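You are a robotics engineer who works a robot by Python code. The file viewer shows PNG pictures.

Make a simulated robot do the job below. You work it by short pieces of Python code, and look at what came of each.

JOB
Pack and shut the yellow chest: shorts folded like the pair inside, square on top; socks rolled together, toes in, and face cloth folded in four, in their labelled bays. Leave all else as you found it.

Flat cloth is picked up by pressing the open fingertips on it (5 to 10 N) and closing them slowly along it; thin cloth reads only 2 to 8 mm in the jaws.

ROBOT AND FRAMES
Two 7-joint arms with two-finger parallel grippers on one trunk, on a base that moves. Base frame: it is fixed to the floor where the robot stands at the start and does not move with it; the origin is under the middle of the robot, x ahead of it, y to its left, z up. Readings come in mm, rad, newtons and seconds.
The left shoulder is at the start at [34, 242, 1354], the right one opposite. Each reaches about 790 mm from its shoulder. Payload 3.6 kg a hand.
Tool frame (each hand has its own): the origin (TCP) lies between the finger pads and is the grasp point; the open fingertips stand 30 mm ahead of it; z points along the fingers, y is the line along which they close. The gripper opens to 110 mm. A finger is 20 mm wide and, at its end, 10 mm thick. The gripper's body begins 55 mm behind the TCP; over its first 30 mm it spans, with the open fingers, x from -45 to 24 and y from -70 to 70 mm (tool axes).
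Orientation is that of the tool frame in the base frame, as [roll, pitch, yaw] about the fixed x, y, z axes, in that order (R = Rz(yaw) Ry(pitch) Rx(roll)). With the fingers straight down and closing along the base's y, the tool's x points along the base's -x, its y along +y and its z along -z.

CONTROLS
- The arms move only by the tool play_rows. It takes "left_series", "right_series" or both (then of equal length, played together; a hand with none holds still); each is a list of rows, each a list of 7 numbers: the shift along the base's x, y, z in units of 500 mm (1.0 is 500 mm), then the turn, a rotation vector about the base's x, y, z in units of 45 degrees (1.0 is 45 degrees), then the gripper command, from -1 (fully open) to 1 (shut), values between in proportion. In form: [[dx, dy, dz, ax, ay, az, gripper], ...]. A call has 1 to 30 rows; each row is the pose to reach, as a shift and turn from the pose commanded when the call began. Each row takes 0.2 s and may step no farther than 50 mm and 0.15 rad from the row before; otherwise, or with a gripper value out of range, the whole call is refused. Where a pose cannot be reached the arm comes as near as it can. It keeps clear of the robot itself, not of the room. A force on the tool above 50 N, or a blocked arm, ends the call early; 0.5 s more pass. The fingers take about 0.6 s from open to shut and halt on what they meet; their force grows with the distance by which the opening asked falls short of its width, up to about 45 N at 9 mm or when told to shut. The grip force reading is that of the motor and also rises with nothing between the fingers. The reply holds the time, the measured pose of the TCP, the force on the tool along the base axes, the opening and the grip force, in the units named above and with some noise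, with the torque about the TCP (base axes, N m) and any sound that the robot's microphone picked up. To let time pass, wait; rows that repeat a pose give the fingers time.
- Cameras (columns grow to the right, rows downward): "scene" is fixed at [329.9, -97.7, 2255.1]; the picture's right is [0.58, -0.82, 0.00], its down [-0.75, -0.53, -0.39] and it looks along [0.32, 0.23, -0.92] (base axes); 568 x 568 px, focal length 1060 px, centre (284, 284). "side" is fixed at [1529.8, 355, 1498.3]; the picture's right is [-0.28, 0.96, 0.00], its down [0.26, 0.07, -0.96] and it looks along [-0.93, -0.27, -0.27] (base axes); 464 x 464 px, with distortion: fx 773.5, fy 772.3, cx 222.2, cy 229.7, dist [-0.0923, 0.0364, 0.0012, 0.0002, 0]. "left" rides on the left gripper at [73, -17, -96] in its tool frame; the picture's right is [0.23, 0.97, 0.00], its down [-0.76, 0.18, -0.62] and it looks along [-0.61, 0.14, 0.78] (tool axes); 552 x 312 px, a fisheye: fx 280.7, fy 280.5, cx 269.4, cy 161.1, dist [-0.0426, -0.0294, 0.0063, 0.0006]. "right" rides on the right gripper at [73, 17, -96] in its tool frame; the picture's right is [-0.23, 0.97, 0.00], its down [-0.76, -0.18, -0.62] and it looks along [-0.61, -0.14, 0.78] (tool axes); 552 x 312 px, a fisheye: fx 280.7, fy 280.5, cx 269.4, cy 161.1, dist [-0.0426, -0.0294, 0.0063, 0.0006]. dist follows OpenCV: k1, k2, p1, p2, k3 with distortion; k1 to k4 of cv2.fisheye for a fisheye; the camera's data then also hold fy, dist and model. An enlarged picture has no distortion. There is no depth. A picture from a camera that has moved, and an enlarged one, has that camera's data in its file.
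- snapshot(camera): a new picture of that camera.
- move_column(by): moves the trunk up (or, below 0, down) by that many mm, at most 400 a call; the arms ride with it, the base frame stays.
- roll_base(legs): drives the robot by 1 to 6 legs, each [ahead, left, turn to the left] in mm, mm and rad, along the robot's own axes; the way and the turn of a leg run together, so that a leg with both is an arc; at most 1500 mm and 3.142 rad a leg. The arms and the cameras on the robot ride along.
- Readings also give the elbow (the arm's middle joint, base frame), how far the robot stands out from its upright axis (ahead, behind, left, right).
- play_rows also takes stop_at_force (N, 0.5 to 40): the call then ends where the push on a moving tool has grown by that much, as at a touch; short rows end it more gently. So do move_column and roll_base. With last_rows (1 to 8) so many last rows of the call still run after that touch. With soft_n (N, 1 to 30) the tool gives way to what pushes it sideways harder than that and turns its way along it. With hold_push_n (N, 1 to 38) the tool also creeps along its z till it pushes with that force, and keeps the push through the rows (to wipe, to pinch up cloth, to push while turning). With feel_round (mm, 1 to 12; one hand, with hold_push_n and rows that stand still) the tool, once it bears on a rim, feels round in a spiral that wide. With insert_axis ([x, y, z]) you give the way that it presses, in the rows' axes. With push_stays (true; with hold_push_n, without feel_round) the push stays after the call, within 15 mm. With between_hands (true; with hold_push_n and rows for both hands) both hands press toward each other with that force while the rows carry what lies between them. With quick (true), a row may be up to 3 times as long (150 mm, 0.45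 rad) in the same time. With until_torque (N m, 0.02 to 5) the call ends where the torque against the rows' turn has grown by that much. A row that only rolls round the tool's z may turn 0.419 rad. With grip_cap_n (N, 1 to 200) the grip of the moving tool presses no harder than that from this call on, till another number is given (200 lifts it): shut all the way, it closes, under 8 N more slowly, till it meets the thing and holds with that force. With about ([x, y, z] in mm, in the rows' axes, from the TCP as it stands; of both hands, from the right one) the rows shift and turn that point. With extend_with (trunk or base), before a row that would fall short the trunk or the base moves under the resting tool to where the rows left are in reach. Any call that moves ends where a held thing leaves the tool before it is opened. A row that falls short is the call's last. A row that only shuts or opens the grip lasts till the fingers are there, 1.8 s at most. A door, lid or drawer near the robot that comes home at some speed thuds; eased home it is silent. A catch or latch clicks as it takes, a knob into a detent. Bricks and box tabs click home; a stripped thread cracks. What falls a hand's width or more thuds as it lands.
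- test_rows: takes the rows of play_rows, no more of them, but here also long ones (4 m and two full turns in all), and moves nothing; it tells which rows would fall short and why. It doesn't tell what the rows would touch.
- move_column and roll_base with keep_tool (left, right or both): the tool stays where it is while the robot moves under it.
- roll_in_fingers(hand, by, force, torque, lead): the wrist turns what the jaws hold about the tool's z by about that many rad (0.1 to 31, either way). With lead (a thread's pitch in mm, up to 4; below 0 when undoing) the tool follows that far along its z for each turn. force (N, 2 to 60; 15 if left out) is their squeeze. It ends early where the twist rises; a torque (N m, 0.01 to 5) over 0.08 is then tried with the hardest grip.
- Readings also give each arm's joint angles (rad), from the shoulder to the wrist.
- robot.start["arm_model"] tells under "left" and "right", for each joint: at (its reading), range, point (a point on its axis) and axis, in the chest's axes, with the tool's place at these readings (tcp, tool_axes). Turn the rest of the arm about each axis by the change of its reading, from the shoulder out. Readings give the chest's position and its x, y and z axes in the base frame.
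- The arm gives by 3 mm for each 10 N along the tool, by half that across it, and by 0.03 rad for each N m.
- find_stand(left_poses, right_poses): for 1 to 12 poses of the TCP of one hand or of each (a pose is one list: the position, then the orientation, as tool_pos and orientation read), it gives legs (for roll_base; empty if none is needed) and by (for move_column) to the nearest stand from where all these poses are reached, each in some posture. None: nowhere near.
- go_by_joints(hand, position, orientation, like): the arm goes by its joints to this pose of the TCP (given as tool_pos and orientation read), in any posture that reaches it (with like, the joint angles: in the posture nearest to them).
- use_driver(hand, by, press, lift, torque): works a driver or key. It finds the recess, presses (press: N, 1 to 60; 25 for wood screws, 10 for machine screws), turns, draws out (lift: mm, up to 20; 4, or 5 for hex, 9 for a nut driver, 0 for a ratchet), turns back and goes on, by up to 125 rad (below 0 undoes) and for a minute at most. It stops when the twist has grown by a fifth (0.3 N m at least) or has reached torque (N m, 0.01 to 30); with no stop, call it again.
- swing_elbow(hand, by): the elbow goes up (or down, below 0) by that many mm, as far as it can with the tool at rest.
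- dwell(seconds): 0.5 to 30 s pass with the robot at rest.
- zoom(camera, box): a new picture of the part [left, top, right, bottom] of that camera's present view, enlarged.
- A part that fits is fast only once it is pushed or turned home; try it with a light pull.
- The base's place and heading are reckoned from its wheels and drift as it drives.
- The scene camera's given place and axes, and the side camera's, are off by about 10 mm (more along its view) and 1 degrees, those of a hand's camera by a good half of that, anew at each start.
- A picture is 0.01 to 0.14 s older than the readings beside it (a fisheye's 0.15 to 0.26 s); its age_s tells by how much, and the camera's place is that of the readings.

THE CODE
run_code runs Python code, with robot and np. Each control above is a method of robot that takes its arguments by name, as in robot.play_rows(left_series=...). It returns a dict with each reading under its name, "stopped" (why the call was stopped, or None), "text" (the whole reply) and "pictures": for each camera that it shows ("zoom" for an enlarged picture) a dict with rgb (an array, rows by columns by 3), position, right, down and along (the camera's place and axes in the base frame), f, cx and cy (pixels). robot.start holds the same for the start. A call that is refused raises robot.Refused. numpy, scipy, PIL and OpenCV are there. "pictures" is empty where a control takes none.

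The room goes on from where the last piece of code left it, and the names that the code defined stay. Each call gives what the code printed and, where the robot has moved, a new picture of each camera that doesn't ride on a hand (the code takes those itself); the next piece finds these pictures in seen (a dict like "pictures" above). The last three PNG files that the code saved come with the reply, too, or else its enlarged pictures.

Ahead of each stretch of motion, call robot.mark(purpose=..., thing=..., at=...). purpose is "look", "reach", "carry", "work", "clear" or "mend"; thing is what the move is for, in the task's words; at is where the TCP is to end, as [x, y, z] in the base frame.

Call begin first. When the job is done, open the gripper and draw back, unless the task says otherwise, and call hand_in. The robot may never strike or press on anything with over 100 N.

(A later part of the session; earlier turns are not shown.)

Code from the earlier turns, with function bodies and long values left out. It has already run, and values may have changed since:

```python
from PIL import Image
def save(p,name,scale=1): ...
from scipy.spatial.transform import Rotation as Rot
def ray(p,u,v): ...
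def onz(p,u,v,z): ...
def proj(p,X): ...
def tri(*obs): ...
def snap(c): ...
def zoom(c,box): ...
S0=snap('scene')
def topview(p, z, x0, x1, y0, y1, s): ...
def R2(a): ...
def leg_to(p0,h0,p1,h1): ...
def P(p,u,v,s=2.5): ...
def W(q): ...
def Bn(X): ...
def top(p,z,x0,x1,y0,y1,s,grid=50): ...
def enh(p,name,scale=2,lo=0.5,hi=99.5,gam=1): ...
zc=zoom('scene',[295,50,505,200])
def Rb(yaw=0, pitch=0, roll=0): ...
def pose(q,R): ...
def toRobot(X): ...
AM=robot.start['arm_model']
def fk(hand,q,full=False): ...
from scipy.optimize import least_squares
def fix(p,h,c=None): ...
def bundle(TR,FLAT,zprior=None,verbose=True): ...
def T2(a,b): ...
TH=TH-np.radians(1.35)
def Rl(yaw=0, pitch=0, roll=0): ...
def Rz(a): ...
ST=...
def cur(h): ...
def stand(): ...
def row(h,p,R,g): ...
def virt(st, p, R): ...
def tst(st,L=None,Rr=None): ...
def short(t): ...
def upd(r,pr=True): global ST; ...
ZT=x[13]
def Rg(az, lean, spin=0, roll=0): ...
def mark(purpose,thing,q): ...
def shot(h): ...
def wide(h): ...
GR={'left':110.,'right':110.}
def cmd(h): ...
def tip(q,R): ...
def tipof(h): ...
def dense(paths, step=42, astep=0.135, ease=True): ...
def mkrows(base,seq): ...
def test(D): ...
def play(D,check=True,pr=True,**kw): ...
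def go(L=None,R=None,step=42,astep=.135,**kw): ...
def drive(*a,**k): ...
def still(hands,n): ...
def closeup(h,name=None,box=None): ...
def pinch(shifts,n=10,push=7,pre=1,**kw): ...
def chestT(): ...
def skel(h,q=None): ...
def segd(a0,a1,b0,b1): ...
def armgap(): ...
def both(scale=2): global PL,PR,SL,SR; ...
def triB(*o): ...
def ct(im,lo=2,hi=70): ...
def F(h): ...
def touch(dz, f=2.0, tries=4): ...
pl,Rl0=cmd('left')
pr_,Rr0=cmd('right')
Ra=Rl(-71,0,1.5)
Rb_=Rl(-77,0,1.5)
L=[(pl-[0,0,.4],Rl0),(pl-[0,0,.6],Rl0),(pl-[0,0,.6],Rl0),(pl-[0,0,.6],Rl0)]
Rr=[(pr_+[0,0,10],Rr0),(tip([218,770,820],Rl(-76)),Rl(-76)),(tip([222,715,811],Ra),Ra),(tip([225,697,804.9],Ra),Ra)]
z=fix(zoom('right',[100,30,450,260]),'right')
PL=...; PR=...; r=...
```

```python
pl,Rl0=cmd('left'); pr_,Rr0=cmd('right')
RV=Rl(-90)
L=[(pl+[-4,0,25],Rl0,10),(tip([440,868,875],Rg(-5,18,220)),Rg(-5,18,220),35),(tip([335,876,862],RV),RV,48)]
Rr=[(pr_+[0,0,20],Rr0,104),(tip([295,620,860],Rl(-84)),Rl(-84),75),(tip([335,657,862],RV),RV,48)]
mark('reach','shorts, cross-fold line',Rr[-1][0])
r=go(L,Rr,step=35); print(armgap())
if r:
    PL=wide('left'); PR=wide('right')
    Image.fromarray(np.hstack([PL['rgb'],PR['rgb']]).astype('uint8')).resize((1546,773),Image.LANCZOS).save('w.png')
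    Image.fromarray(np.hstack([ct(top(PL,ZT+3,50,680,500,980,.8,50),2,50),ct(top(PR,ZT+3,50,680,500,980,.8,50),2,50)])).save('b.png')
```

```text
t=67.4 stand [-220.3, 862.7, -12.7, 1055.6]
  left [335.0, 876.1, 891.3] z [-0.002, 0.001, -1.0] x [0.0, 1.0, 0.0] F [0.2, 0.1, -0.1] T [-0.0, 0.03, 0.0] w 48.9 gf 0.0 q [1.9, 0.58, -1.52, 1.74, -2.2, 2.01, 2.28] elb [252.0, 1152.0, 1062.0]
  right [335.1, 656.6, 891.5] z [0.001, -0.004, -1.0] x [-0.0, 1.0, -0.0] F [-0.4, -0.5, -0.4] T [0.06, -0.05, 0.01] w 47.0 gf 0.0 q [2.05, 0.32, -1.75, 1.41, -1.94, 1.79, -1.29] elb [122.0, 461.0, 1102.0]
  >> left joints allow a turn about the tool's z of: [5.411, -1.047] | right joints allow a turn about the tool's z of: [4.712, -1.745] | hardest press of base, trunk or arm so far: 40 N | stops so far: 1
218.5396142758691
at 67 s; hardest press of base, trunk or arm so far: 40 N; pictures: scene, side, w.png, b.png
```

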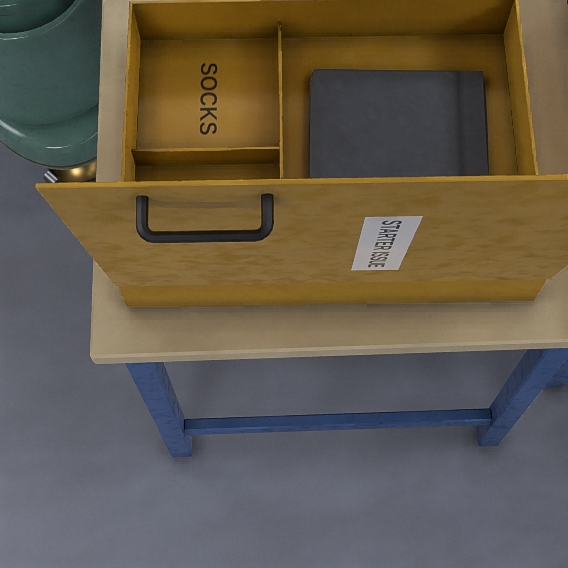

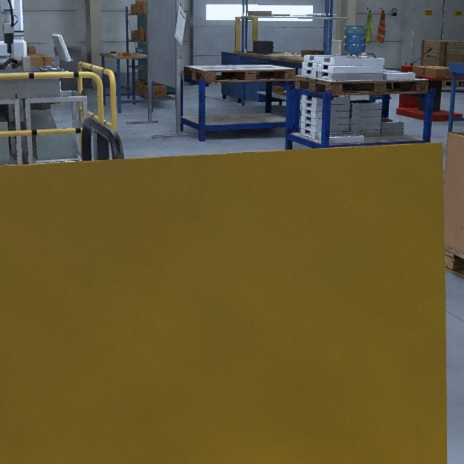

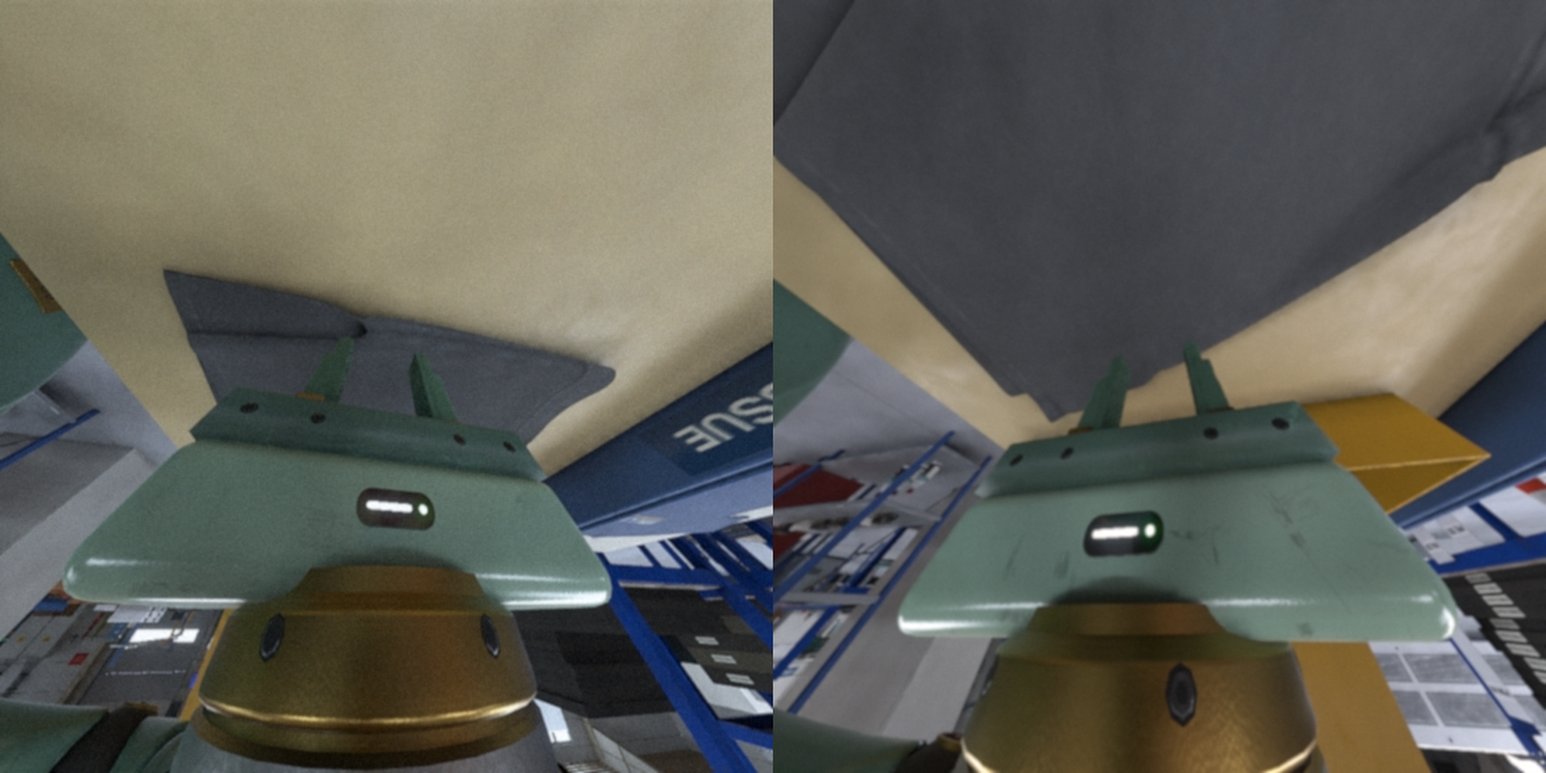

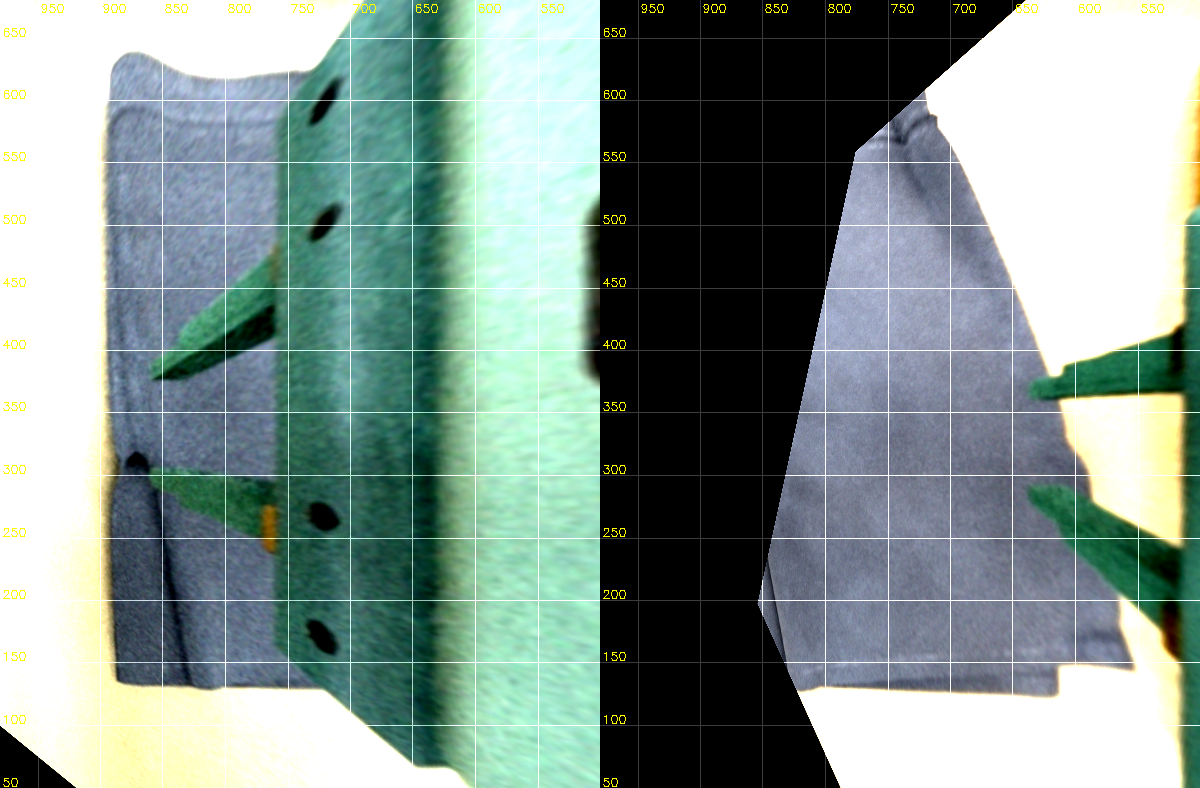

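```python
def sc(u,v): return (u+.5)/2-.5,(v+.5)/2-.5
obs={'FLtop':(259,3),'FLin':(281,79),'BLin':(1007,68),'CDtopL':(558,43),'CDbotL':(566,75),'MDtopF':(263,299),'MDtopC':(558,294),'MDbotF':(270,331),'MDbotC':(558,326),
     'FRbot':(255,614),'BRbot':(1069,601),'FRtop':(236,571),'BRtop':(1094,557)}
def model(q):
    Lx,Wy,H,t,xd,yd,hd,fl=q
    return {'FLtop':(0,0,H),'FLin':(t,-t,fl),'BLin':(Lx-t,-t,fl),'CDtopL':(xd,-t,hd),'CDbotL':(xd+2,-t,fl),'MDtopF':(t,yd,hd),'MDtopC':(xd-2,yd,hd),'MDbotF':(t,yd+2,fl),'MDbotC':(xd-2,yd+2,fl),
     'FRbot':(0,-Wy,0),'BRbot':(Lx,-Wy,0),'FRtop':(0,-Wy,H),'BRtop':(Lx,-Wy,H)}
def ch2w(x,q): return Rz(x[2])@np.array(q,float).T+np.array([x[0],x[1],800.])
def res(x):
    p=fix(S0,None,x[3:9]); m=model(x[9:]); o=[]
    for k,uv in obs.items(): o+=list((proj(p,ch2w(x,m[k]))-sc(*uv))/.7)
    o+=list(x[3:6]/[10,10,20])+list(x[6:9]/np.radians(1))+[(x[9]-592)/3,(x[11]-103)/3,(x[12]-5)/1.5,(x[16]-4)/1.5]
    return np.array(o)
s=least_squares(res,np.r_[1000,700,-1.0,np.zeros(6),592,440,103,5,225,-220,60,4],x_scale='jac'); XS=s.x
print(s.cost,XS[:3],XS[3:6].round(1),np.degrees(XS[6:9]).round(2),'L W H t xd yd hd floor',XS[9:].round(1))
SC=fix(S0,None,XS[3:9])
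def sc2ch(p,u,v,z):
    X=onz(fix(p,None,XS[3:9]),u,v,800+z); return (Rz(-XS[2])@(X-[XS[0],XS[1],800])).round(1)
for z in (10,16): print(z,'model FL',sc2ch(zc,100/2,267/2,z),'BL',sc2ch(zc,1017/2,275/2,z),'front edge',sc2ch(zc,78/2,850/2,z),'back edge',sc2ch(zc,1042/2,840/2,z))
# lid: top front corner lies at X ~ 0; distance from the hinge ~ W
for z in (500,520,540,560): print(z,'lid corner',sc2ch(S0,*sc(72,368),z),'edge',sc2ch(S0,*sc(1130,352),z))
for z in (440,470,500): print(z,'handle bar',sc2ch(S0,*sc(300,472),z),sc2ch(S0,*sc(520,470),z),'feet',sc2ch(S0,*sc(284,396),z),sc2ch(S0,*sc(534,392),z))
```

```text
28.676365268561895 [ 9.78951281e+02  6.61387747e+02 -9.43037339e-01] [ 0.  -0.6 -6. ] [-2.49 -0.4   0.17] L W H t xd yd hd floor [ 592.6  459.8   97.     4.6  227.9 -229.7   52.2    2.8]
10 model FL [281.2 -69.3  10. ] BL [548.4 -76.9  10. ] front edge [ 270.6 -258.1   10. ] back edge [ 541.  -259.7   10. ]
16 model FL [281. -73.  16.] BL [547.1 -80.6  16. ] front edge [ 270.5 -261.    16. ] back edge [ 539.7 -262.6   16. ]
500 lid corner [ -17.2 -502.1  500. ] edge [ 514.2 -502.4  500. ]
520 lid corner [ -12.  -511.9  520. ] edge [ 508.4 -512.2  520. ]
540 lid corner [  -6.8 -521.7  540. ] edge [ 502.5 -522.   540. ]
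560 lid corner [  -1.6 -531.5  560. ] edge [ 496.7 -531.8  560. ]
440 handle bar [  90.8 -535.1  440. ] [ 206.  -535.9  440. ] feet [  81.  -491.2  440. ] [ 213.7 -491.1  440. ]
470 handle bar [  95. -548.  470.] [ 206.8 -548.8  470. ] feet [  85.5 -505.3  470. ] [ 214.3 -505.3  470. ]
500 handle bar [  99.2 -560.9  500. ] [ 207.6 -561.6  500. ] feet [  89.9 -519.5  500. ] [ 214.9 -519.4  500. ]
at 67 s; hardest press of base, trunk or arm so far: 40 N; pictures: none, as the robot has not moved
```

```python
mark('work','shorts, pinch at the cross-fold line',tip([337,652,803],RV))
r=go([(tip([338,858,806.5],RV),RV,50)],[(tip([337,652,805.5],RV),RV,50)],step=22)
r=pinch({'left':[0,0,0],'right':[0,0,0]},n=11,push=8,pre=5)
print(tipof('left'),tipof('right'),armgap())
zl=closeup('left'); zr=closeup('right')
Image.fromarray(np.hstack([zl['rgb'],zr['rgb']]).astype('uint8')).save('a.png')
```

```text
t=68.8 stand [-220.3, 862.7, -12.7, 1056.3]
  left [338.0, 858.1, 837.1] z [0.002, 0.004, -1.0] x [0.0, 1.0, 0.0] F [-0.3, 2.2, 5.2] T [-0.05, -0.04, 0.01] w 48.9 gf 0.1 q [1.8, 0.52, -1.56, 1.69, -2.24, 1.89, 2.35] elb [256.0, 1135.0, 1034.0]
  right [337.2, 652.2, 835.2] z [-0.002, -0.002, -1.0] x [-0.0, 1.0, -0.0] F [-0.2, -0.1, 0.0] T [0.0, -0.01, 0.01] w 50.0 gf 0.1 q [1.93, 0.33, -1.75, 1.4, -2.01, 1.71, -1.26] elb [125.0, 460.0, 1065.0]
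  >> left joints allow a turn about the tool's z of: [5.411, -1.047] | right joints allow a turn about the tool's z of: [4.538, -1.745] | hardest press of base, trunk or arm so far: 40 N | stops so far: 1
t=74.1 stand [-220.3, 862.7, -12.7, 1056.3]
  left [338.1, 857.9, 836.9] z [0.004, -0.0, -1.0] x [0.0, 1.0, 0.0] F [0.9, -0.5, 6.7] T [-0.07, -0.07, 0.03] w 11.1 gf 43.3 q [1.8, 0.52, -1.56, 1.69, -2.24, 1.89, 2.35] elb [257.0, 1136.0, 1033.0]
  right [336.1, 652.5, 831.1] z [0.004, -0.0, -1.0] x [0.0, 1.0, 0.0] F [-1.0, -0.5, 8.2] T [0.08, 0.06, 0.03] w 9.5 gf 44.4 q [1.92, 0.33, -1.75, 1.41, -2.01, 1.7, -1.24] elb [125.0, 459.0, 1062.0]
  >> left joints allow a turn about the tool's z of: [5.411, -1.047] | right joints allow a turn about the tool's z of: [4.538, -1.745] | hardest press of base, trunk or arm so far: 40 N | stops so far: 1
[338.22454922 857.85351919 806.90019361] [336.20249583 652.52356205 801.10019361] 205.5084090006851
at 74 s; hardest press of base, trunk or arm so far: 40 N; pictures: scene, side, a.png
```

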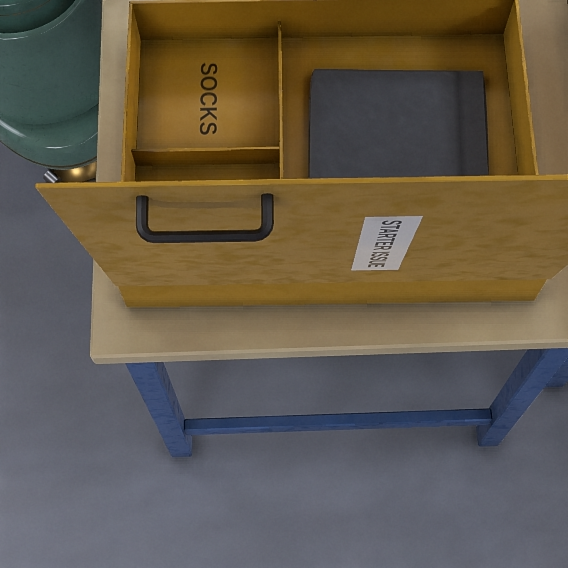

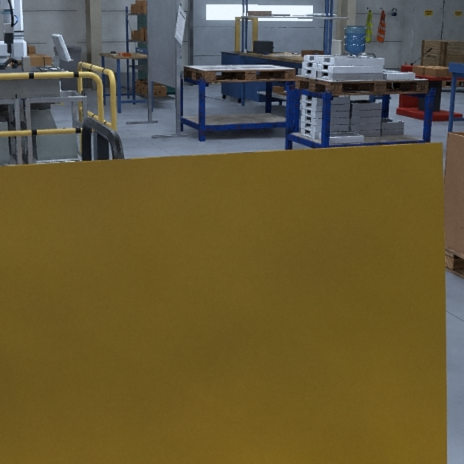

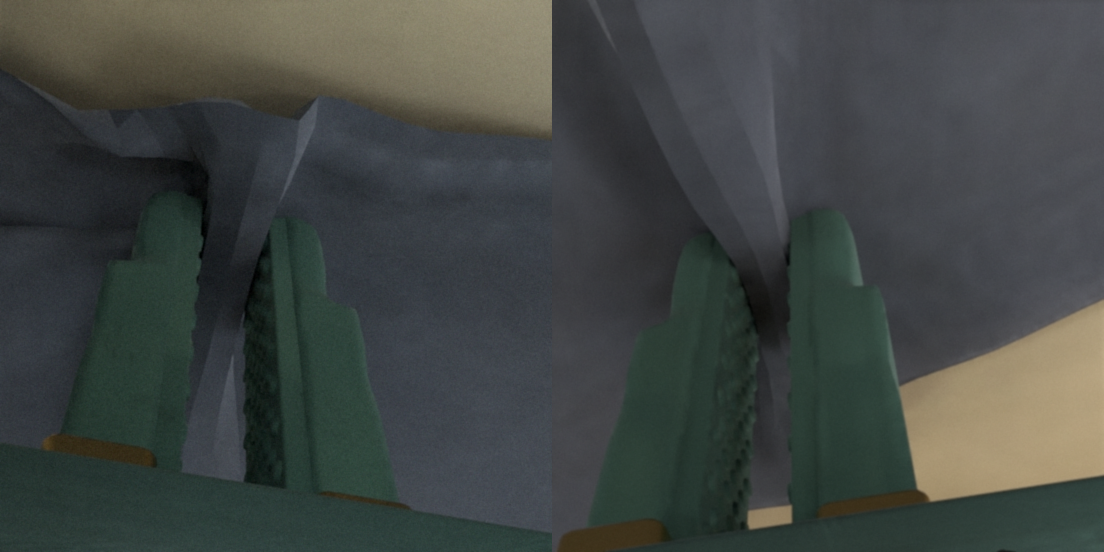

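```python
def chest_at(st):
    x0,y0,h0,z0=stand(); c,A=chestT(); T=Rz(np.radians(st[2]-h0))
    return T@(c-[x0,y0,0])+[st[0],st[1],0],T@A
def ik(h,p,R,st=None,sw=None,q0=None):
    c,A=chestT() if st is None else chest_at(st); rg=np.array(AM[h]['range']); sg=1 if h=='left' else -1
    q0=np.clip(np.array(ST[h+'_joint angles']) if q0 is None else q0,rg[:,0]+1e-3,rg[:,1]-1e-3)
    def swv(S):
        a=S[2]-S[0]; a/=np.linalg.norm(a); o=sg*np.cross([0,0,1],a); o/=np.linalg.norm(o); u=sg*np.cross(a,o); e=S[1]-S[0]
        return np.arctan2(e@u,e@o)
    def sk(q):
        pt,Rt,pts,_=fk(h,q,True); return np.vstack([pts[[1,3,5]],pt])@A.T+c,A@Rt
    if sw is None: sw=np.degrees(swv(sk(q0)[0]))
    def res(q):
        S,Rt=sk(q); return np.r_[S[3]-p,200*Rot.from_matrix(Rt@R.T).as_rotvec(),20*(swv(S)-np.radians(sw))]
    s=least_squares(res,q0,bounds=(rg[:,0],rg[:,1])); S,_=sk(s.x)
    return s.x,S,np.linalg.norm(s.fun[:6]),np.degrees(swv(S))
CH=np.array([59.,510,0]); CY=np.radians(-3.0)
def C(q): return Rz(CY)@np.array(q,float)+CH
def Cinv(X): return (np.array(X,float)-CH)@Rz(CY)
def lidgap(S):
    o=[]
    for i,rad in ((0,55),(1,55),(2,50)):
        Pn=Cinv(S[i]+np.linspace(0,1,30)[:,None]*(S[i+1]-S[i]))
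        hs=np.array([0,-np.sin(.154),np.cos(.154)]); d=Pn-[0,-460,900]; s_=np.clip(d@hs,-100,470); xx=np.clip(d[:,0],-5,597)
        o.append((np.linalg.norm(d-np.c_[xx,s_*hs[1],s_*hs[2]],axis=1)-rad).min())
    return round(min(o))
def Rc(lean,az=-5): return Rg(az,lean,-90)
def laypose(h,s_,lean):
    # s_: chest x of the fingertips
    y={'left':-102,'right':-308}[h]; x=s_+{'left':0,'right':-9}[h]
    R=Rc(lean); return tip(C([x,y-(s_-280)*.03,818+(s_-295)]),R),R
for st in [(-215,520,-15),(-212,545,-19)]:
  for sw in (10,45,70):
    q={h:None for h in ('left','right')}; out=[]
    for s_,lean in [(548,70),(480,50),(410,33),(350,22),(295,15)]:
        a=ik('right',*laypose('right',s_,lean),st,sw,q['right']); b=ik('left',*laypose('left',s_,lean),st,10,q['left']); q={'right':a[0],'left':b[0]}
        out.append((round(a[2]),round(a[3]),lidgap(a[1]),'L',round(b[2])))
    print(st,sw,out,a[0].round(2),b[0].round(2))
```

```text
(-215, 520, -15) 10 [(0, 10, 28, 'L', 0), (0, 10, 1, 'L', 0), (0, 10, -20, 'L', 0), (0, 10, -39, 'L', 0), (0, 10, -53, 'L', 0)] [ 1.98  0.68 -1.8   1.71 -2.13  1.47 -1.1 ] [ 1.95  0.23 -1.75  1.59 -2.26  1.68  2.63]
(-215, 520, -15) 45 [(0, 45, 72, 'L', 0), (0, 45, 56, 'L', 0), (0, 45, 42, 'L', 0), (0, 45, 28, 'L', 0), (0, 45, 14, 'L', 0)] [ 2.42  0.44 -2.46  1.71 -1.53  0.89 -0.95] [ 1.95  0.23 -1.75  1.59 -2.26  1.68  2.63]
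(-215, 520, -15) 70 [(0, 58, 97, 'L', 0), (0, 57, 84, 'L', 0), (0, 56, 70, 'L', 0), (0, 54, 54, 'L', 0), (0, 52, 34, 'L', 0)] [ 2.48  0.37 -2.57  1.71 -1.39  0.79 -0.97] [ 1.95  0.23 -1.75  1.59 -2.26  1.68  2.63]
(-212, 545, -19) 10 [(0, 10, 60, 'L', 0), (0, 10, 27, 'L', 0), (0, 10, 4, 'L', 0), (0, 10, -17, 'L', 0), (0, 10, -39, 'L', 0)] [ 1.97  0.61 -1.79  1.61 -2.09  1.45 -1.19] [ 1.95  0.26 -1.75  1.61 -2.27  1.7   2.67]
(-212, 545, -19) 45 [(0, 45, 96, 'L', 0), (0, 45, 77, 'L', 0), (0, 45, 62, 'L', 0), (0, 45, 46, 'L', 0), (0, 45, 30, 'L', 0)] [ 2.38  0.39 -2.43  1.61 -1.46  0.9  -1.08] [ 1.95  0.26 -1.75  1.61 -2.27  1.7   2.67]
(-212, 545, -19) 70 [(0, 60, 119, 'L', 0), (0, 59, 106, 'L', 0), (0, 58, 92, 'L', 0), (0, 56, 76, 'L', 0), (0, 54, 55, 'L', 0)] [ 2.45  0.3  -2.57  1.61 -1.28  0.78 -1.11] [ 1.95  0.26 -1.75  1.61 -2.27  1.7   2.67]
at 74 s; hardest press of base, trunk or arm so far: 40 N; pictures: none, as the robot has not moved
```

```python
for st in [(-210,575,-21),(-210,600,-22),(-210,620,-22),(-210,600,-25),(-210,640,-20),(-210,660,-24)]:
  for sw in (10,45):
    q={h:None for h in ('left','right')}; out=[]
    for s_,lean in [(548,80),(480,55),(410,33),(350,18),(295,10)]:
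        a=ik('right',*laypose('right',s_,lean),st,sw,q['right']); b=ik('left',*laypose('left',s_,lean),st,10,q['left']); q={'right':a[0],'left':b[0]}
        out.append((round(np.linalg.norm(a[1][2]-a[1][0])),lidgap(a[1]),round(np.linalg.norm(b[1][2]-b[1][0])),round(a[2]+b[2])))
    print(st,sw,out)
```

```text
(-210, 575, -21) 10 [(566, 68, 543, 2), (537, 40, 521, 0), (526, 29, 512, 0), (515, 17, 503, 0), (489, -5, 483, 0)]
(-210, 575, -21) 45 [(566, 106, 543, 2), (537, 90, 521, 0), (526, 83, 512, 0), (515, 73, 503, 0), (489, 57, 483, 0)]
(-210, 600, -22) 10 [(576, 94, 556, 2), (547, 62, 534, 0), (537, 51, 525, 0), (525, 38, 516, 0), (500, 17, 498, 0)]
(-210, 600, -22) 45 [(576, 120, 556, 2), (547, 108, 534, 0), (537, 101, 525, 0), (525, 91, 516, 0), (500, 73, 498, 0)]
(-210, 620, -22) 10 [(581, 113, 570, 1), (553, 79, 548, 0), (542, 67, 540, 0), (531, 54, 531, 0), (506, 32, 513, 0)]
(-210, 620, -22) 45 [(581, 120, 570, 1), (553, 114, 548, 0), (542, 106, 540, 0), (531, 99, 531, 0), (506, 86, 513, 0)]
(-210, 600, -25) 10 [(589, 118, 542, 2), (561, 76, 520, 0), (550, 63, 511, 0), (539, 49, 502, 0), (513, 26, 483, 0)]
(-210, 600, -25) 45 [(589, 120, 542, 2), (561, 114, 520, 0), (550, 106, 511, 0), (539, 97, 502, 0), (513, 79, 483, 0)]
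(-210, 640, -20) 10 [(578, 120, 594, 1), (551, 88, 572, 0), (540, 76, 564, 0), (529, 64, 556, 0), (504, 44, 538, 0)]
(-210, 640, -20) 45 [(578, 120, 594, 1), (551, 114, 572, 0), (540, 106, 564, 0), (529, 99, 556, 0), (504, 92, 538, 0)]
(-210, 660, -24) 10 [(602, 120, 590, 1), (575, 114, 569, 0), (564, 106, 561, 0), (553, 96, 553, 0), (528, 72, 536, 0)]
(-210, 660, -24) 45 [(602, 120, 590, 1), (575, 114, 569, 0), (564, 106, 561, 0), (553, 99, 553, 0), (528, 92, 536, 0)]
at 74 s; hardest press of base, trunk or arm so far: 40 N; pictures: none, as the robot has not moved
```

```python
STC=(-210,630,-21,1056.3)
def carrypose(h):
    y={'left':-102,'right':-308}[h]; x=470+{'left':0,'right':-9}[h]
    R=Rc(68); return virt(STC,tip(C([x,y-6,1192]),R),R)
cl,cr=carrypose('left'),carrypose('right'); print(cl[0],cr[0])
z0=stand()[3]; cl=(cl[0]+[0,0,STC[3]-z0],cl[1]); cr=(cr[0]+[0,0,STC[3]-z0],cr[1])
def Rk(lean,az=0): return Rg(az,lean,-90)
L=[(tip([340,858,860],RV),RV,0),(tip([365,852,990],Rk(12)),Rk(12),0),(tip([420,825,1110],Rk(35)),Rk(35),0),(cl[0]+[0,0,3],cl[1],0)]
Rr=[(tip([338,653,855],RV),RV,0),(tip([363,648,985],Rk(12)),Rk(12),0),(tip([420,621,1105],Rk(35)),Rk(35),0),(cr[0]+[0,0,-2],cr[1],0)]
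mark('carry','shorts',cr[0])
r=go(L,Rr,step=24,astep=.1)
if r: print(tipof('left'),tipof('right'),armgap()); both()
```

```text
[ 513.32521375  716.50594239 1203.2381978 ] [ 523.24002717  510.54794552 1203.2381978 ]
t=79.1 stand [-220.3, 862.7, -12.7, 1055.5]
  left [512.8, 715.7, 1201.8] z [0.924, 0.048, -0.379] x [-0.05, 1.0, 0.0] F [1.6, -3.4, -1.2] T [0.14, 0.12, 0.1] w 8.9 gf 33.2 q [2.41, -0.11, -1.79, 0.81, -2.54, 1.54, 2.36] elb [196.0, 950.0, 1205.0]
  right [524.3, 509.5, 1196.1] z [0.926, 0.048, -0.375] x [-0.05, 1.0, -0.0] F [0.2, 1.7, -1.5] T [0.03, 0.03, 0.12] w 7.8 gf 37.1 q [2.19, 0.44, -1.4, 0.98, -2.15, 1.0, -1.46] elb [92.0, 434.0, 1149.0]
  >> left joints allow a turn about the tool's z of: [5.411, -0.698] | right joints allow a turn about the tool's z of: [4.712, -1.571] | hardest press of base, trunk or arm so far: 40 N | stops so far: 1
[ 540.55897842  717.15708849 1190.44420909] [ 552.03646982  510.93598941 1184.8554211 ] 205.3935367771338
at 83 s; hardest press of base, trunk or arm so far: 40 N; pictures: scene, side, w.png, left.png, right.png
```

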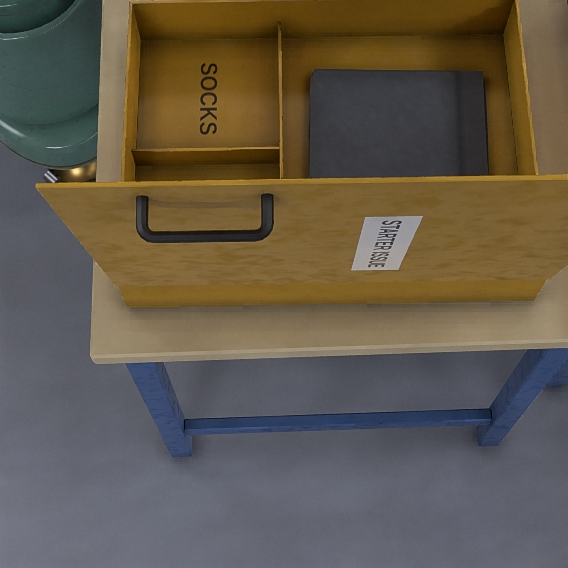

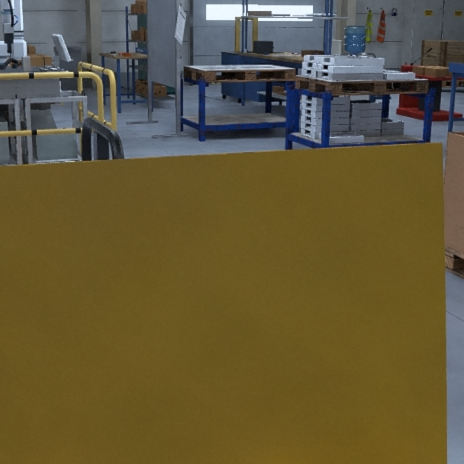

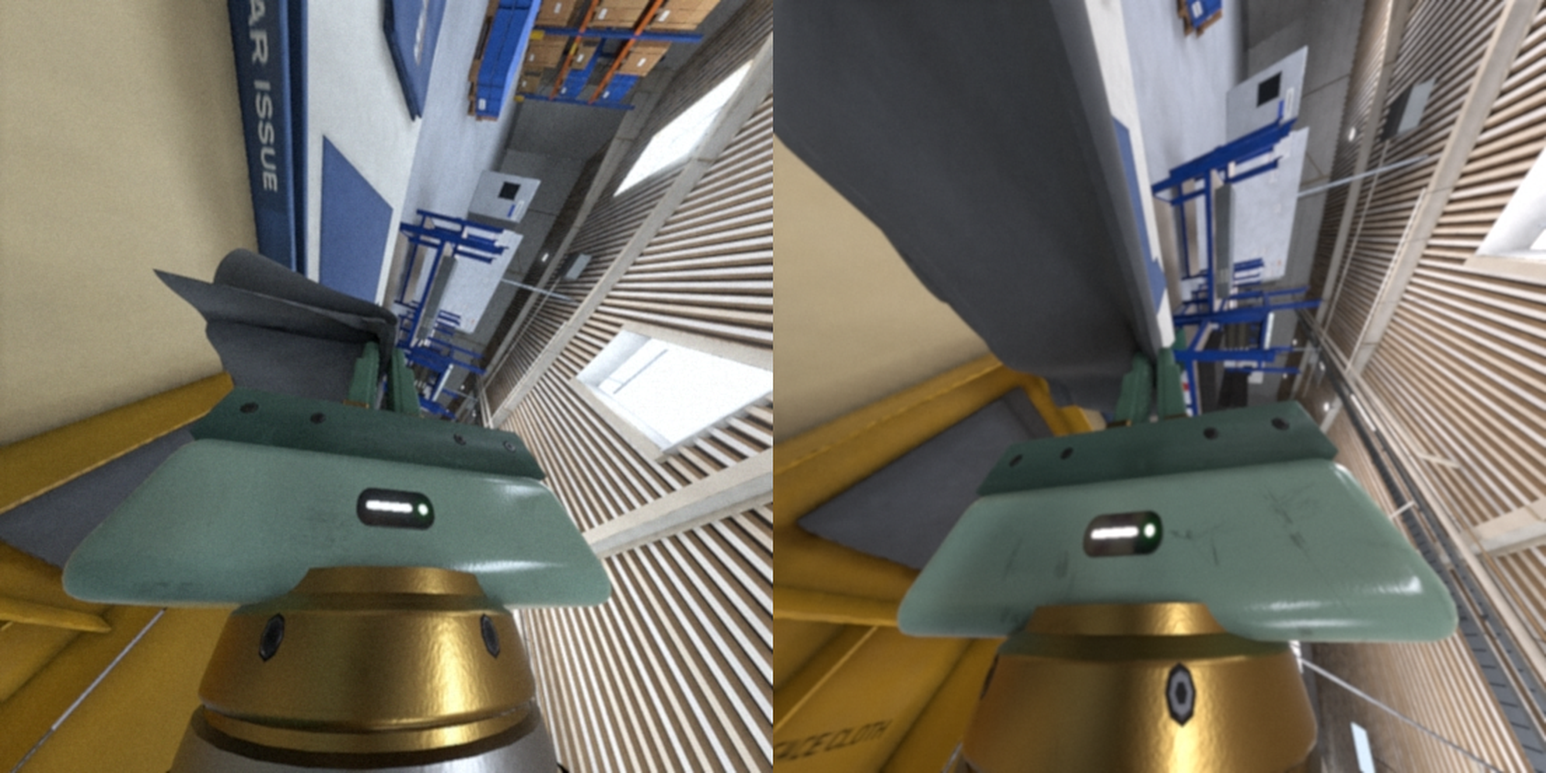

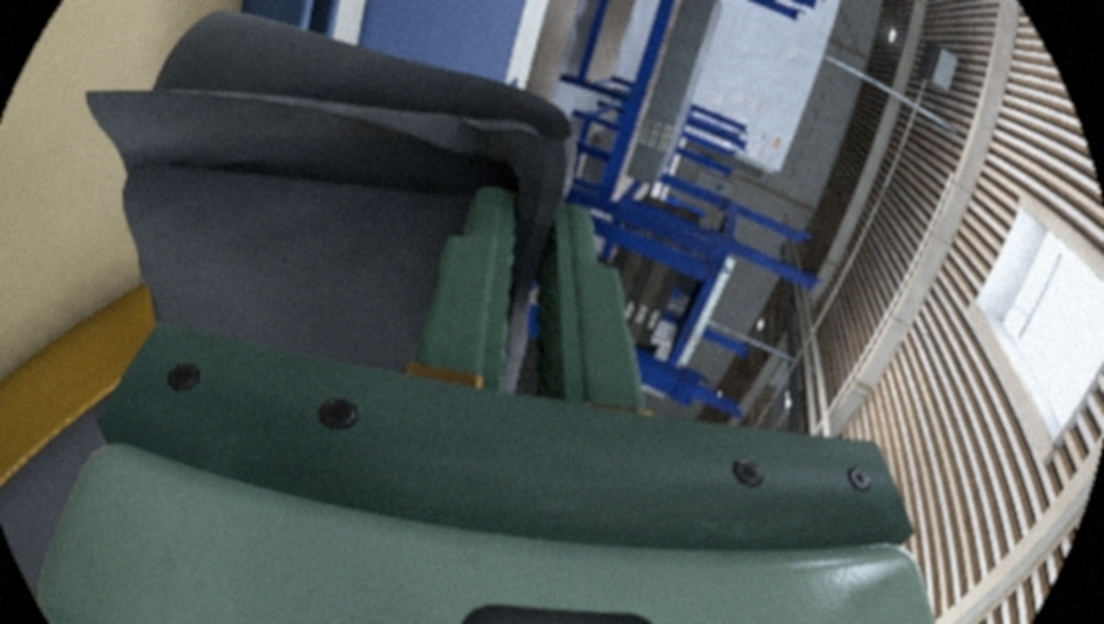

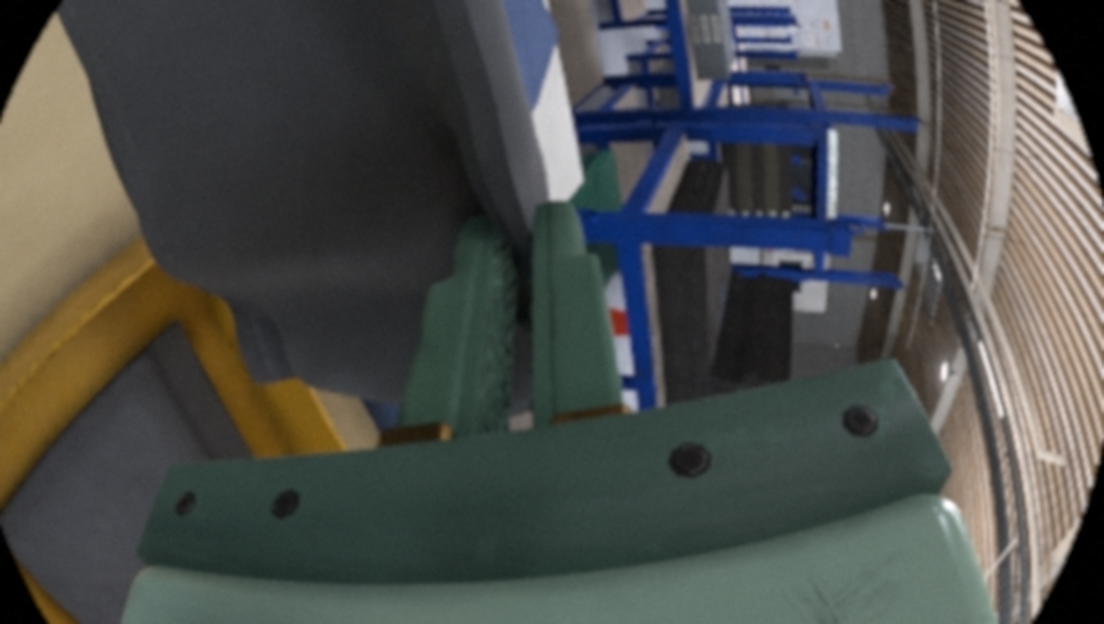

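```python
mark('carry','shorts',C([461,-314,1192]))
r=drive(-213,630,-21)
print(tipof('left'),tipof('right'),armgap(),lidgap(skel('right'))); both()
```

```text
leg [ 7.4551e+01 -2.2075e+02 -1.4400e-01]
t=85.7 stand [-213.9, 628.3, -21.2, 1055.3]
  left [490.1, 376.3, 1201.0] z [0.921, -0.088, -0.379] x [0.1, 1.0, 0.0] F [1.3, -3.9, -1.0] T [0.15, 0.12, 0.11] w 8.9 gf 33.3 q [2.41, -0.11, -1.79, 0.81, -2.54, 1.54, 2.36] elb [211.0, 656.0, 1205.0]
  right [471.1, 170.7, 1195.6] z [0.922, -0.087, -0.377] x [0.09, 1.0, -0.0] F [0.4, 1.9, -1.7] T [0.03, 0.02, 0.1] w 7.8 gf 36.7 q [2.19, 0.44, -1.4, 0.98, -2.15, 1.0, -1.46] elb [32.0, 160.0, 1149.0]
  >> hardest press of base, trunk or arm so far: 40 N | stops so far: 1
[ 517.75406814  373.64129755 1189.61644706] [ 498.76969977  168.08642694 1184.29981805] 205.40838434126314 90
at 87 s; hardest press of base, trunk or arm so far: 40 N; pictures: scene, side, w.png, left.png, right.png
```

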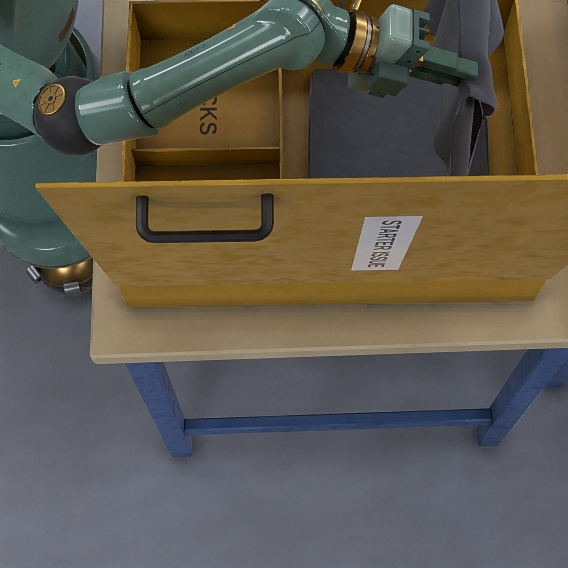

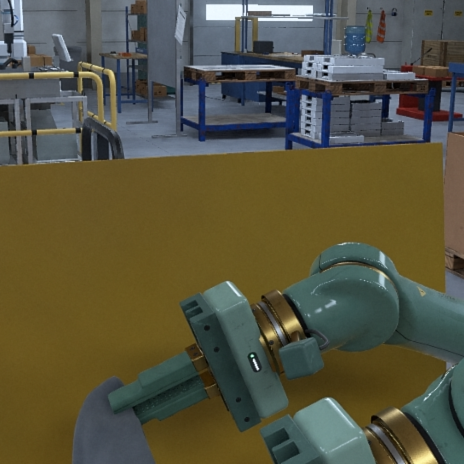

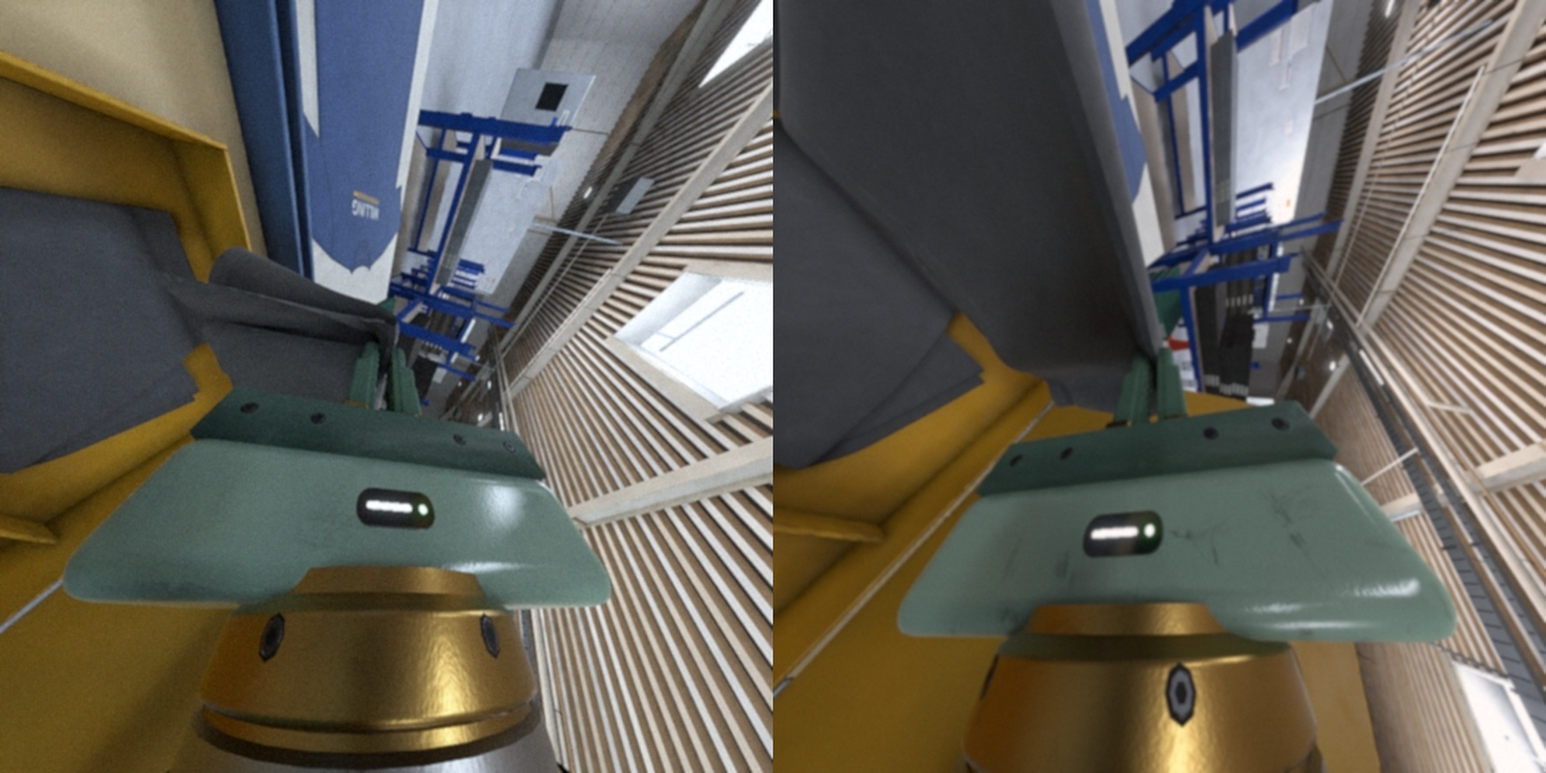

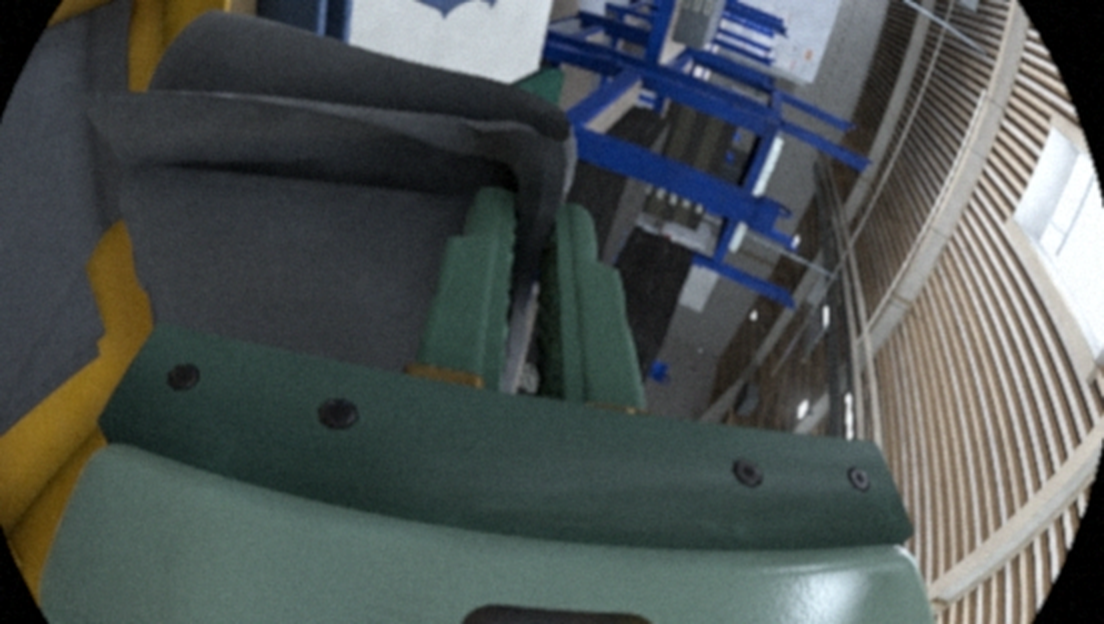

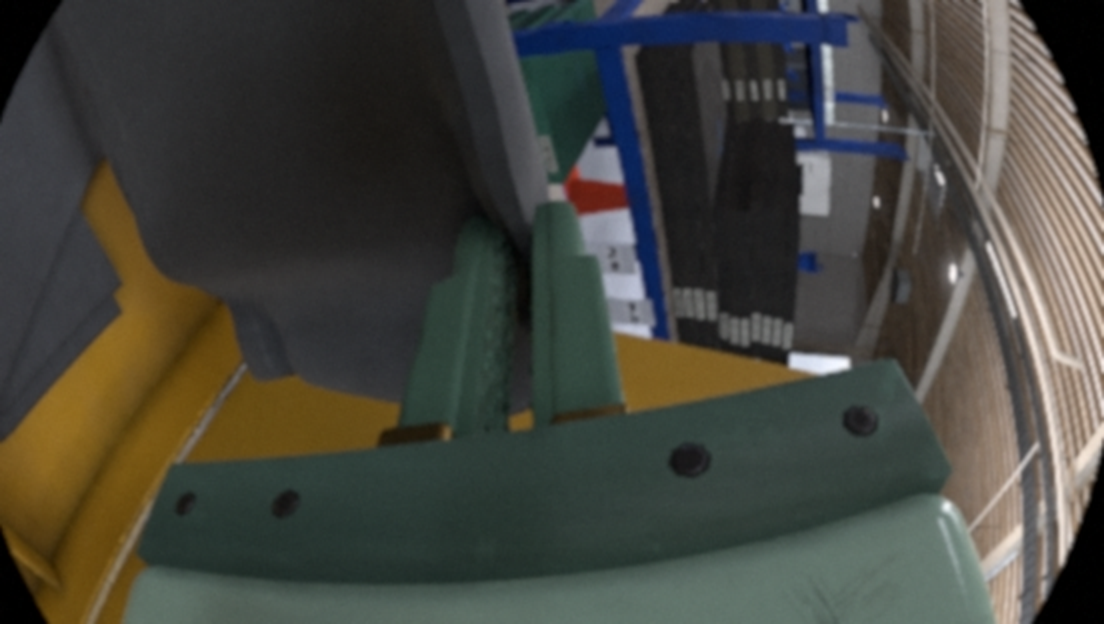

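```python
a=top(PL,812,200,720,0,540,.8,50); b=top(PR,812,200,720,0,540,.8,50)
Image.fromarray(np.hstack([ct(a,2,80),ct(b,2,80)])).save('a.png')
z=zoom('scene',[380,0,568,188]); enh(z,'b.png',1.6,gam=.8); ZS1=z
print('hem corner',triB((PL,196/1.4,397/1.4),(PR,(985-773)/1.4,381/1.4)),'div right top',triB((PL,57/1.4,541/1.4),(PR,(880-773)/1.4,540/1.4)))
print('chest BL top',Bn(onz(PL,226/1.4,148/1.4,901)).round(),'model BL',Bn(onz(PL,171/1.4,213/1.4,808)).round())
print('expected: model BL',C([548,-78,0]).round(),'chest BL',C([592,0,0]).round(),'div R',C([228,-455,0]).round())
```

```text
hem corner (array([503.9, 109.4, 813. ]), [3.2, 3.2]) div right top (array([286.7,  63.9, 875.8]), [1.3, 1.3])
chest BL top [647. 480. 901.] model BL [609. 402. 808.]
expected: model BL [602. 403.   0.] chest BL [650. 479.   0.] div R [263.  44.   0.]
at 87 s; hardest press of base, trunk or arm so far: 40 N; pictures: a.png, b.png
```

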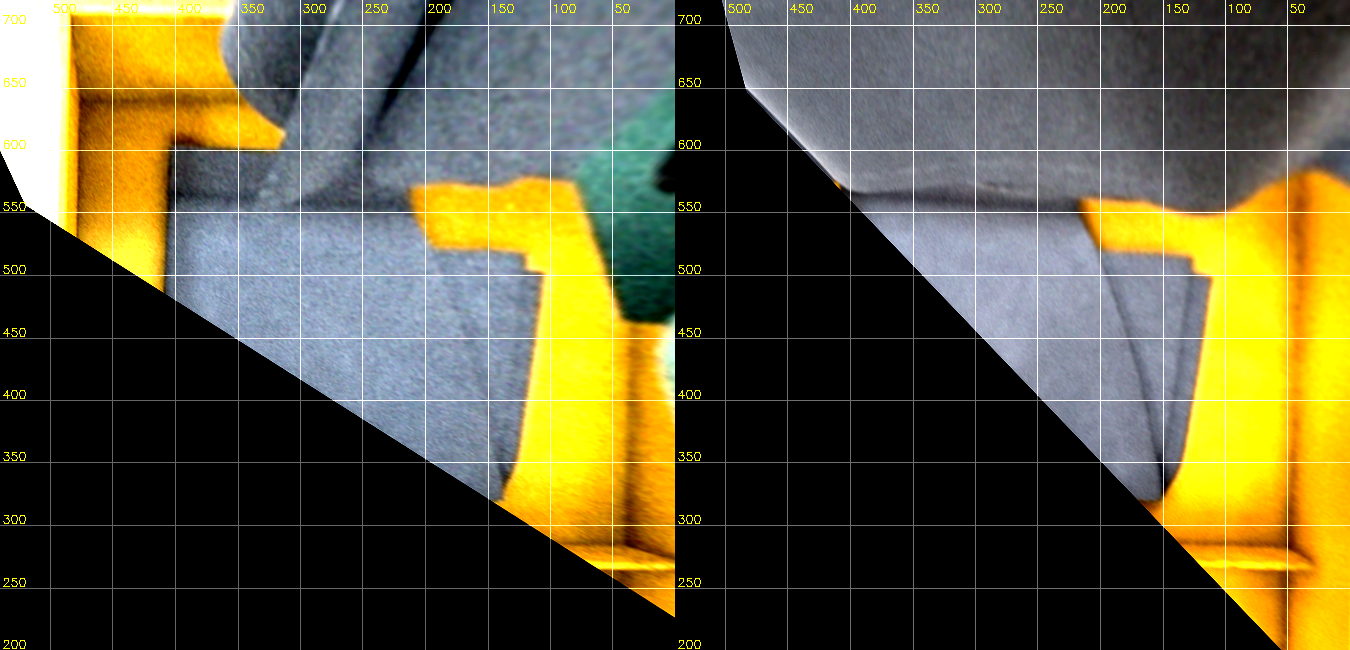

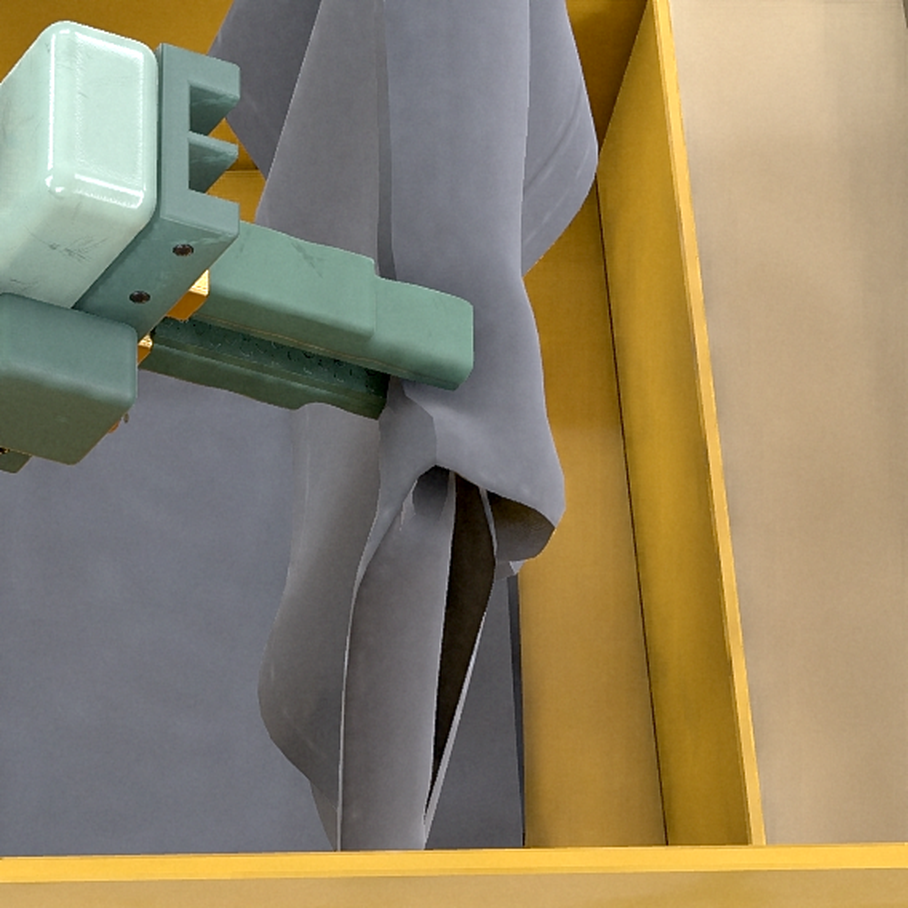

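```python
def scB(p):
    # scene picture re-expressed in the present odometric base frame through the chest
    q=fix(p,None,XS[3:9]); A=Rz(TH+CY-XS[2]); o=dict(q)
    o['position']=W(C(Rz(-XS[2])@(q['position']-[XS[0],XS[1],0])))
    for k in ('right','down','along'): o[k]=A@q[k]
    return o
ZB=scB(ZS1); p,R=cur('right'); w=ST['right_grip_width']
for sy in (1,-1):
    print([ (proj(ZB,W(p+R@[sx*9.5,sy*(w/2+8),30]))*1.6).round().tolist() for sx in (1,-1)])
zl=fix(zoom('left',[20,0,140,110]),'left'); enh(zl,'a.png',1.6,gam=.7)
zr=fix(zoom('right',[60,100,200,230]),'right'); enh(zr,'b.png',1.6,gam=.7)
print('waist left corner',triB((PL,212/1.4,283/1.4),(ZB,590/1.6,195/1.6)),triB((PL,218/1.4,262/1.4),(ZB,597/1.6,160/1.6)))
print('waist right',triB((PR,(1058-773)/1.4,402/1.4),(ZB,500/1.6,575/1.6)))
```

```text
[[485.0, 322.0], [488.0, 390.0]]
[[433.0, 370.0], [436.0, 438.0]]
waist left corner (array([577.9, 358.9, 945.3]), [25.2, 25.2]) (array([591.2, 378.4, 936.6]), [18.4, 18.4])
waist right (array([ 488.8,  151.2, 1100.5]), [32.2, 32.2])
at 87 s; hardest press of base, trunk or arm so far: 40 N; pictures: a.png, b.png
```

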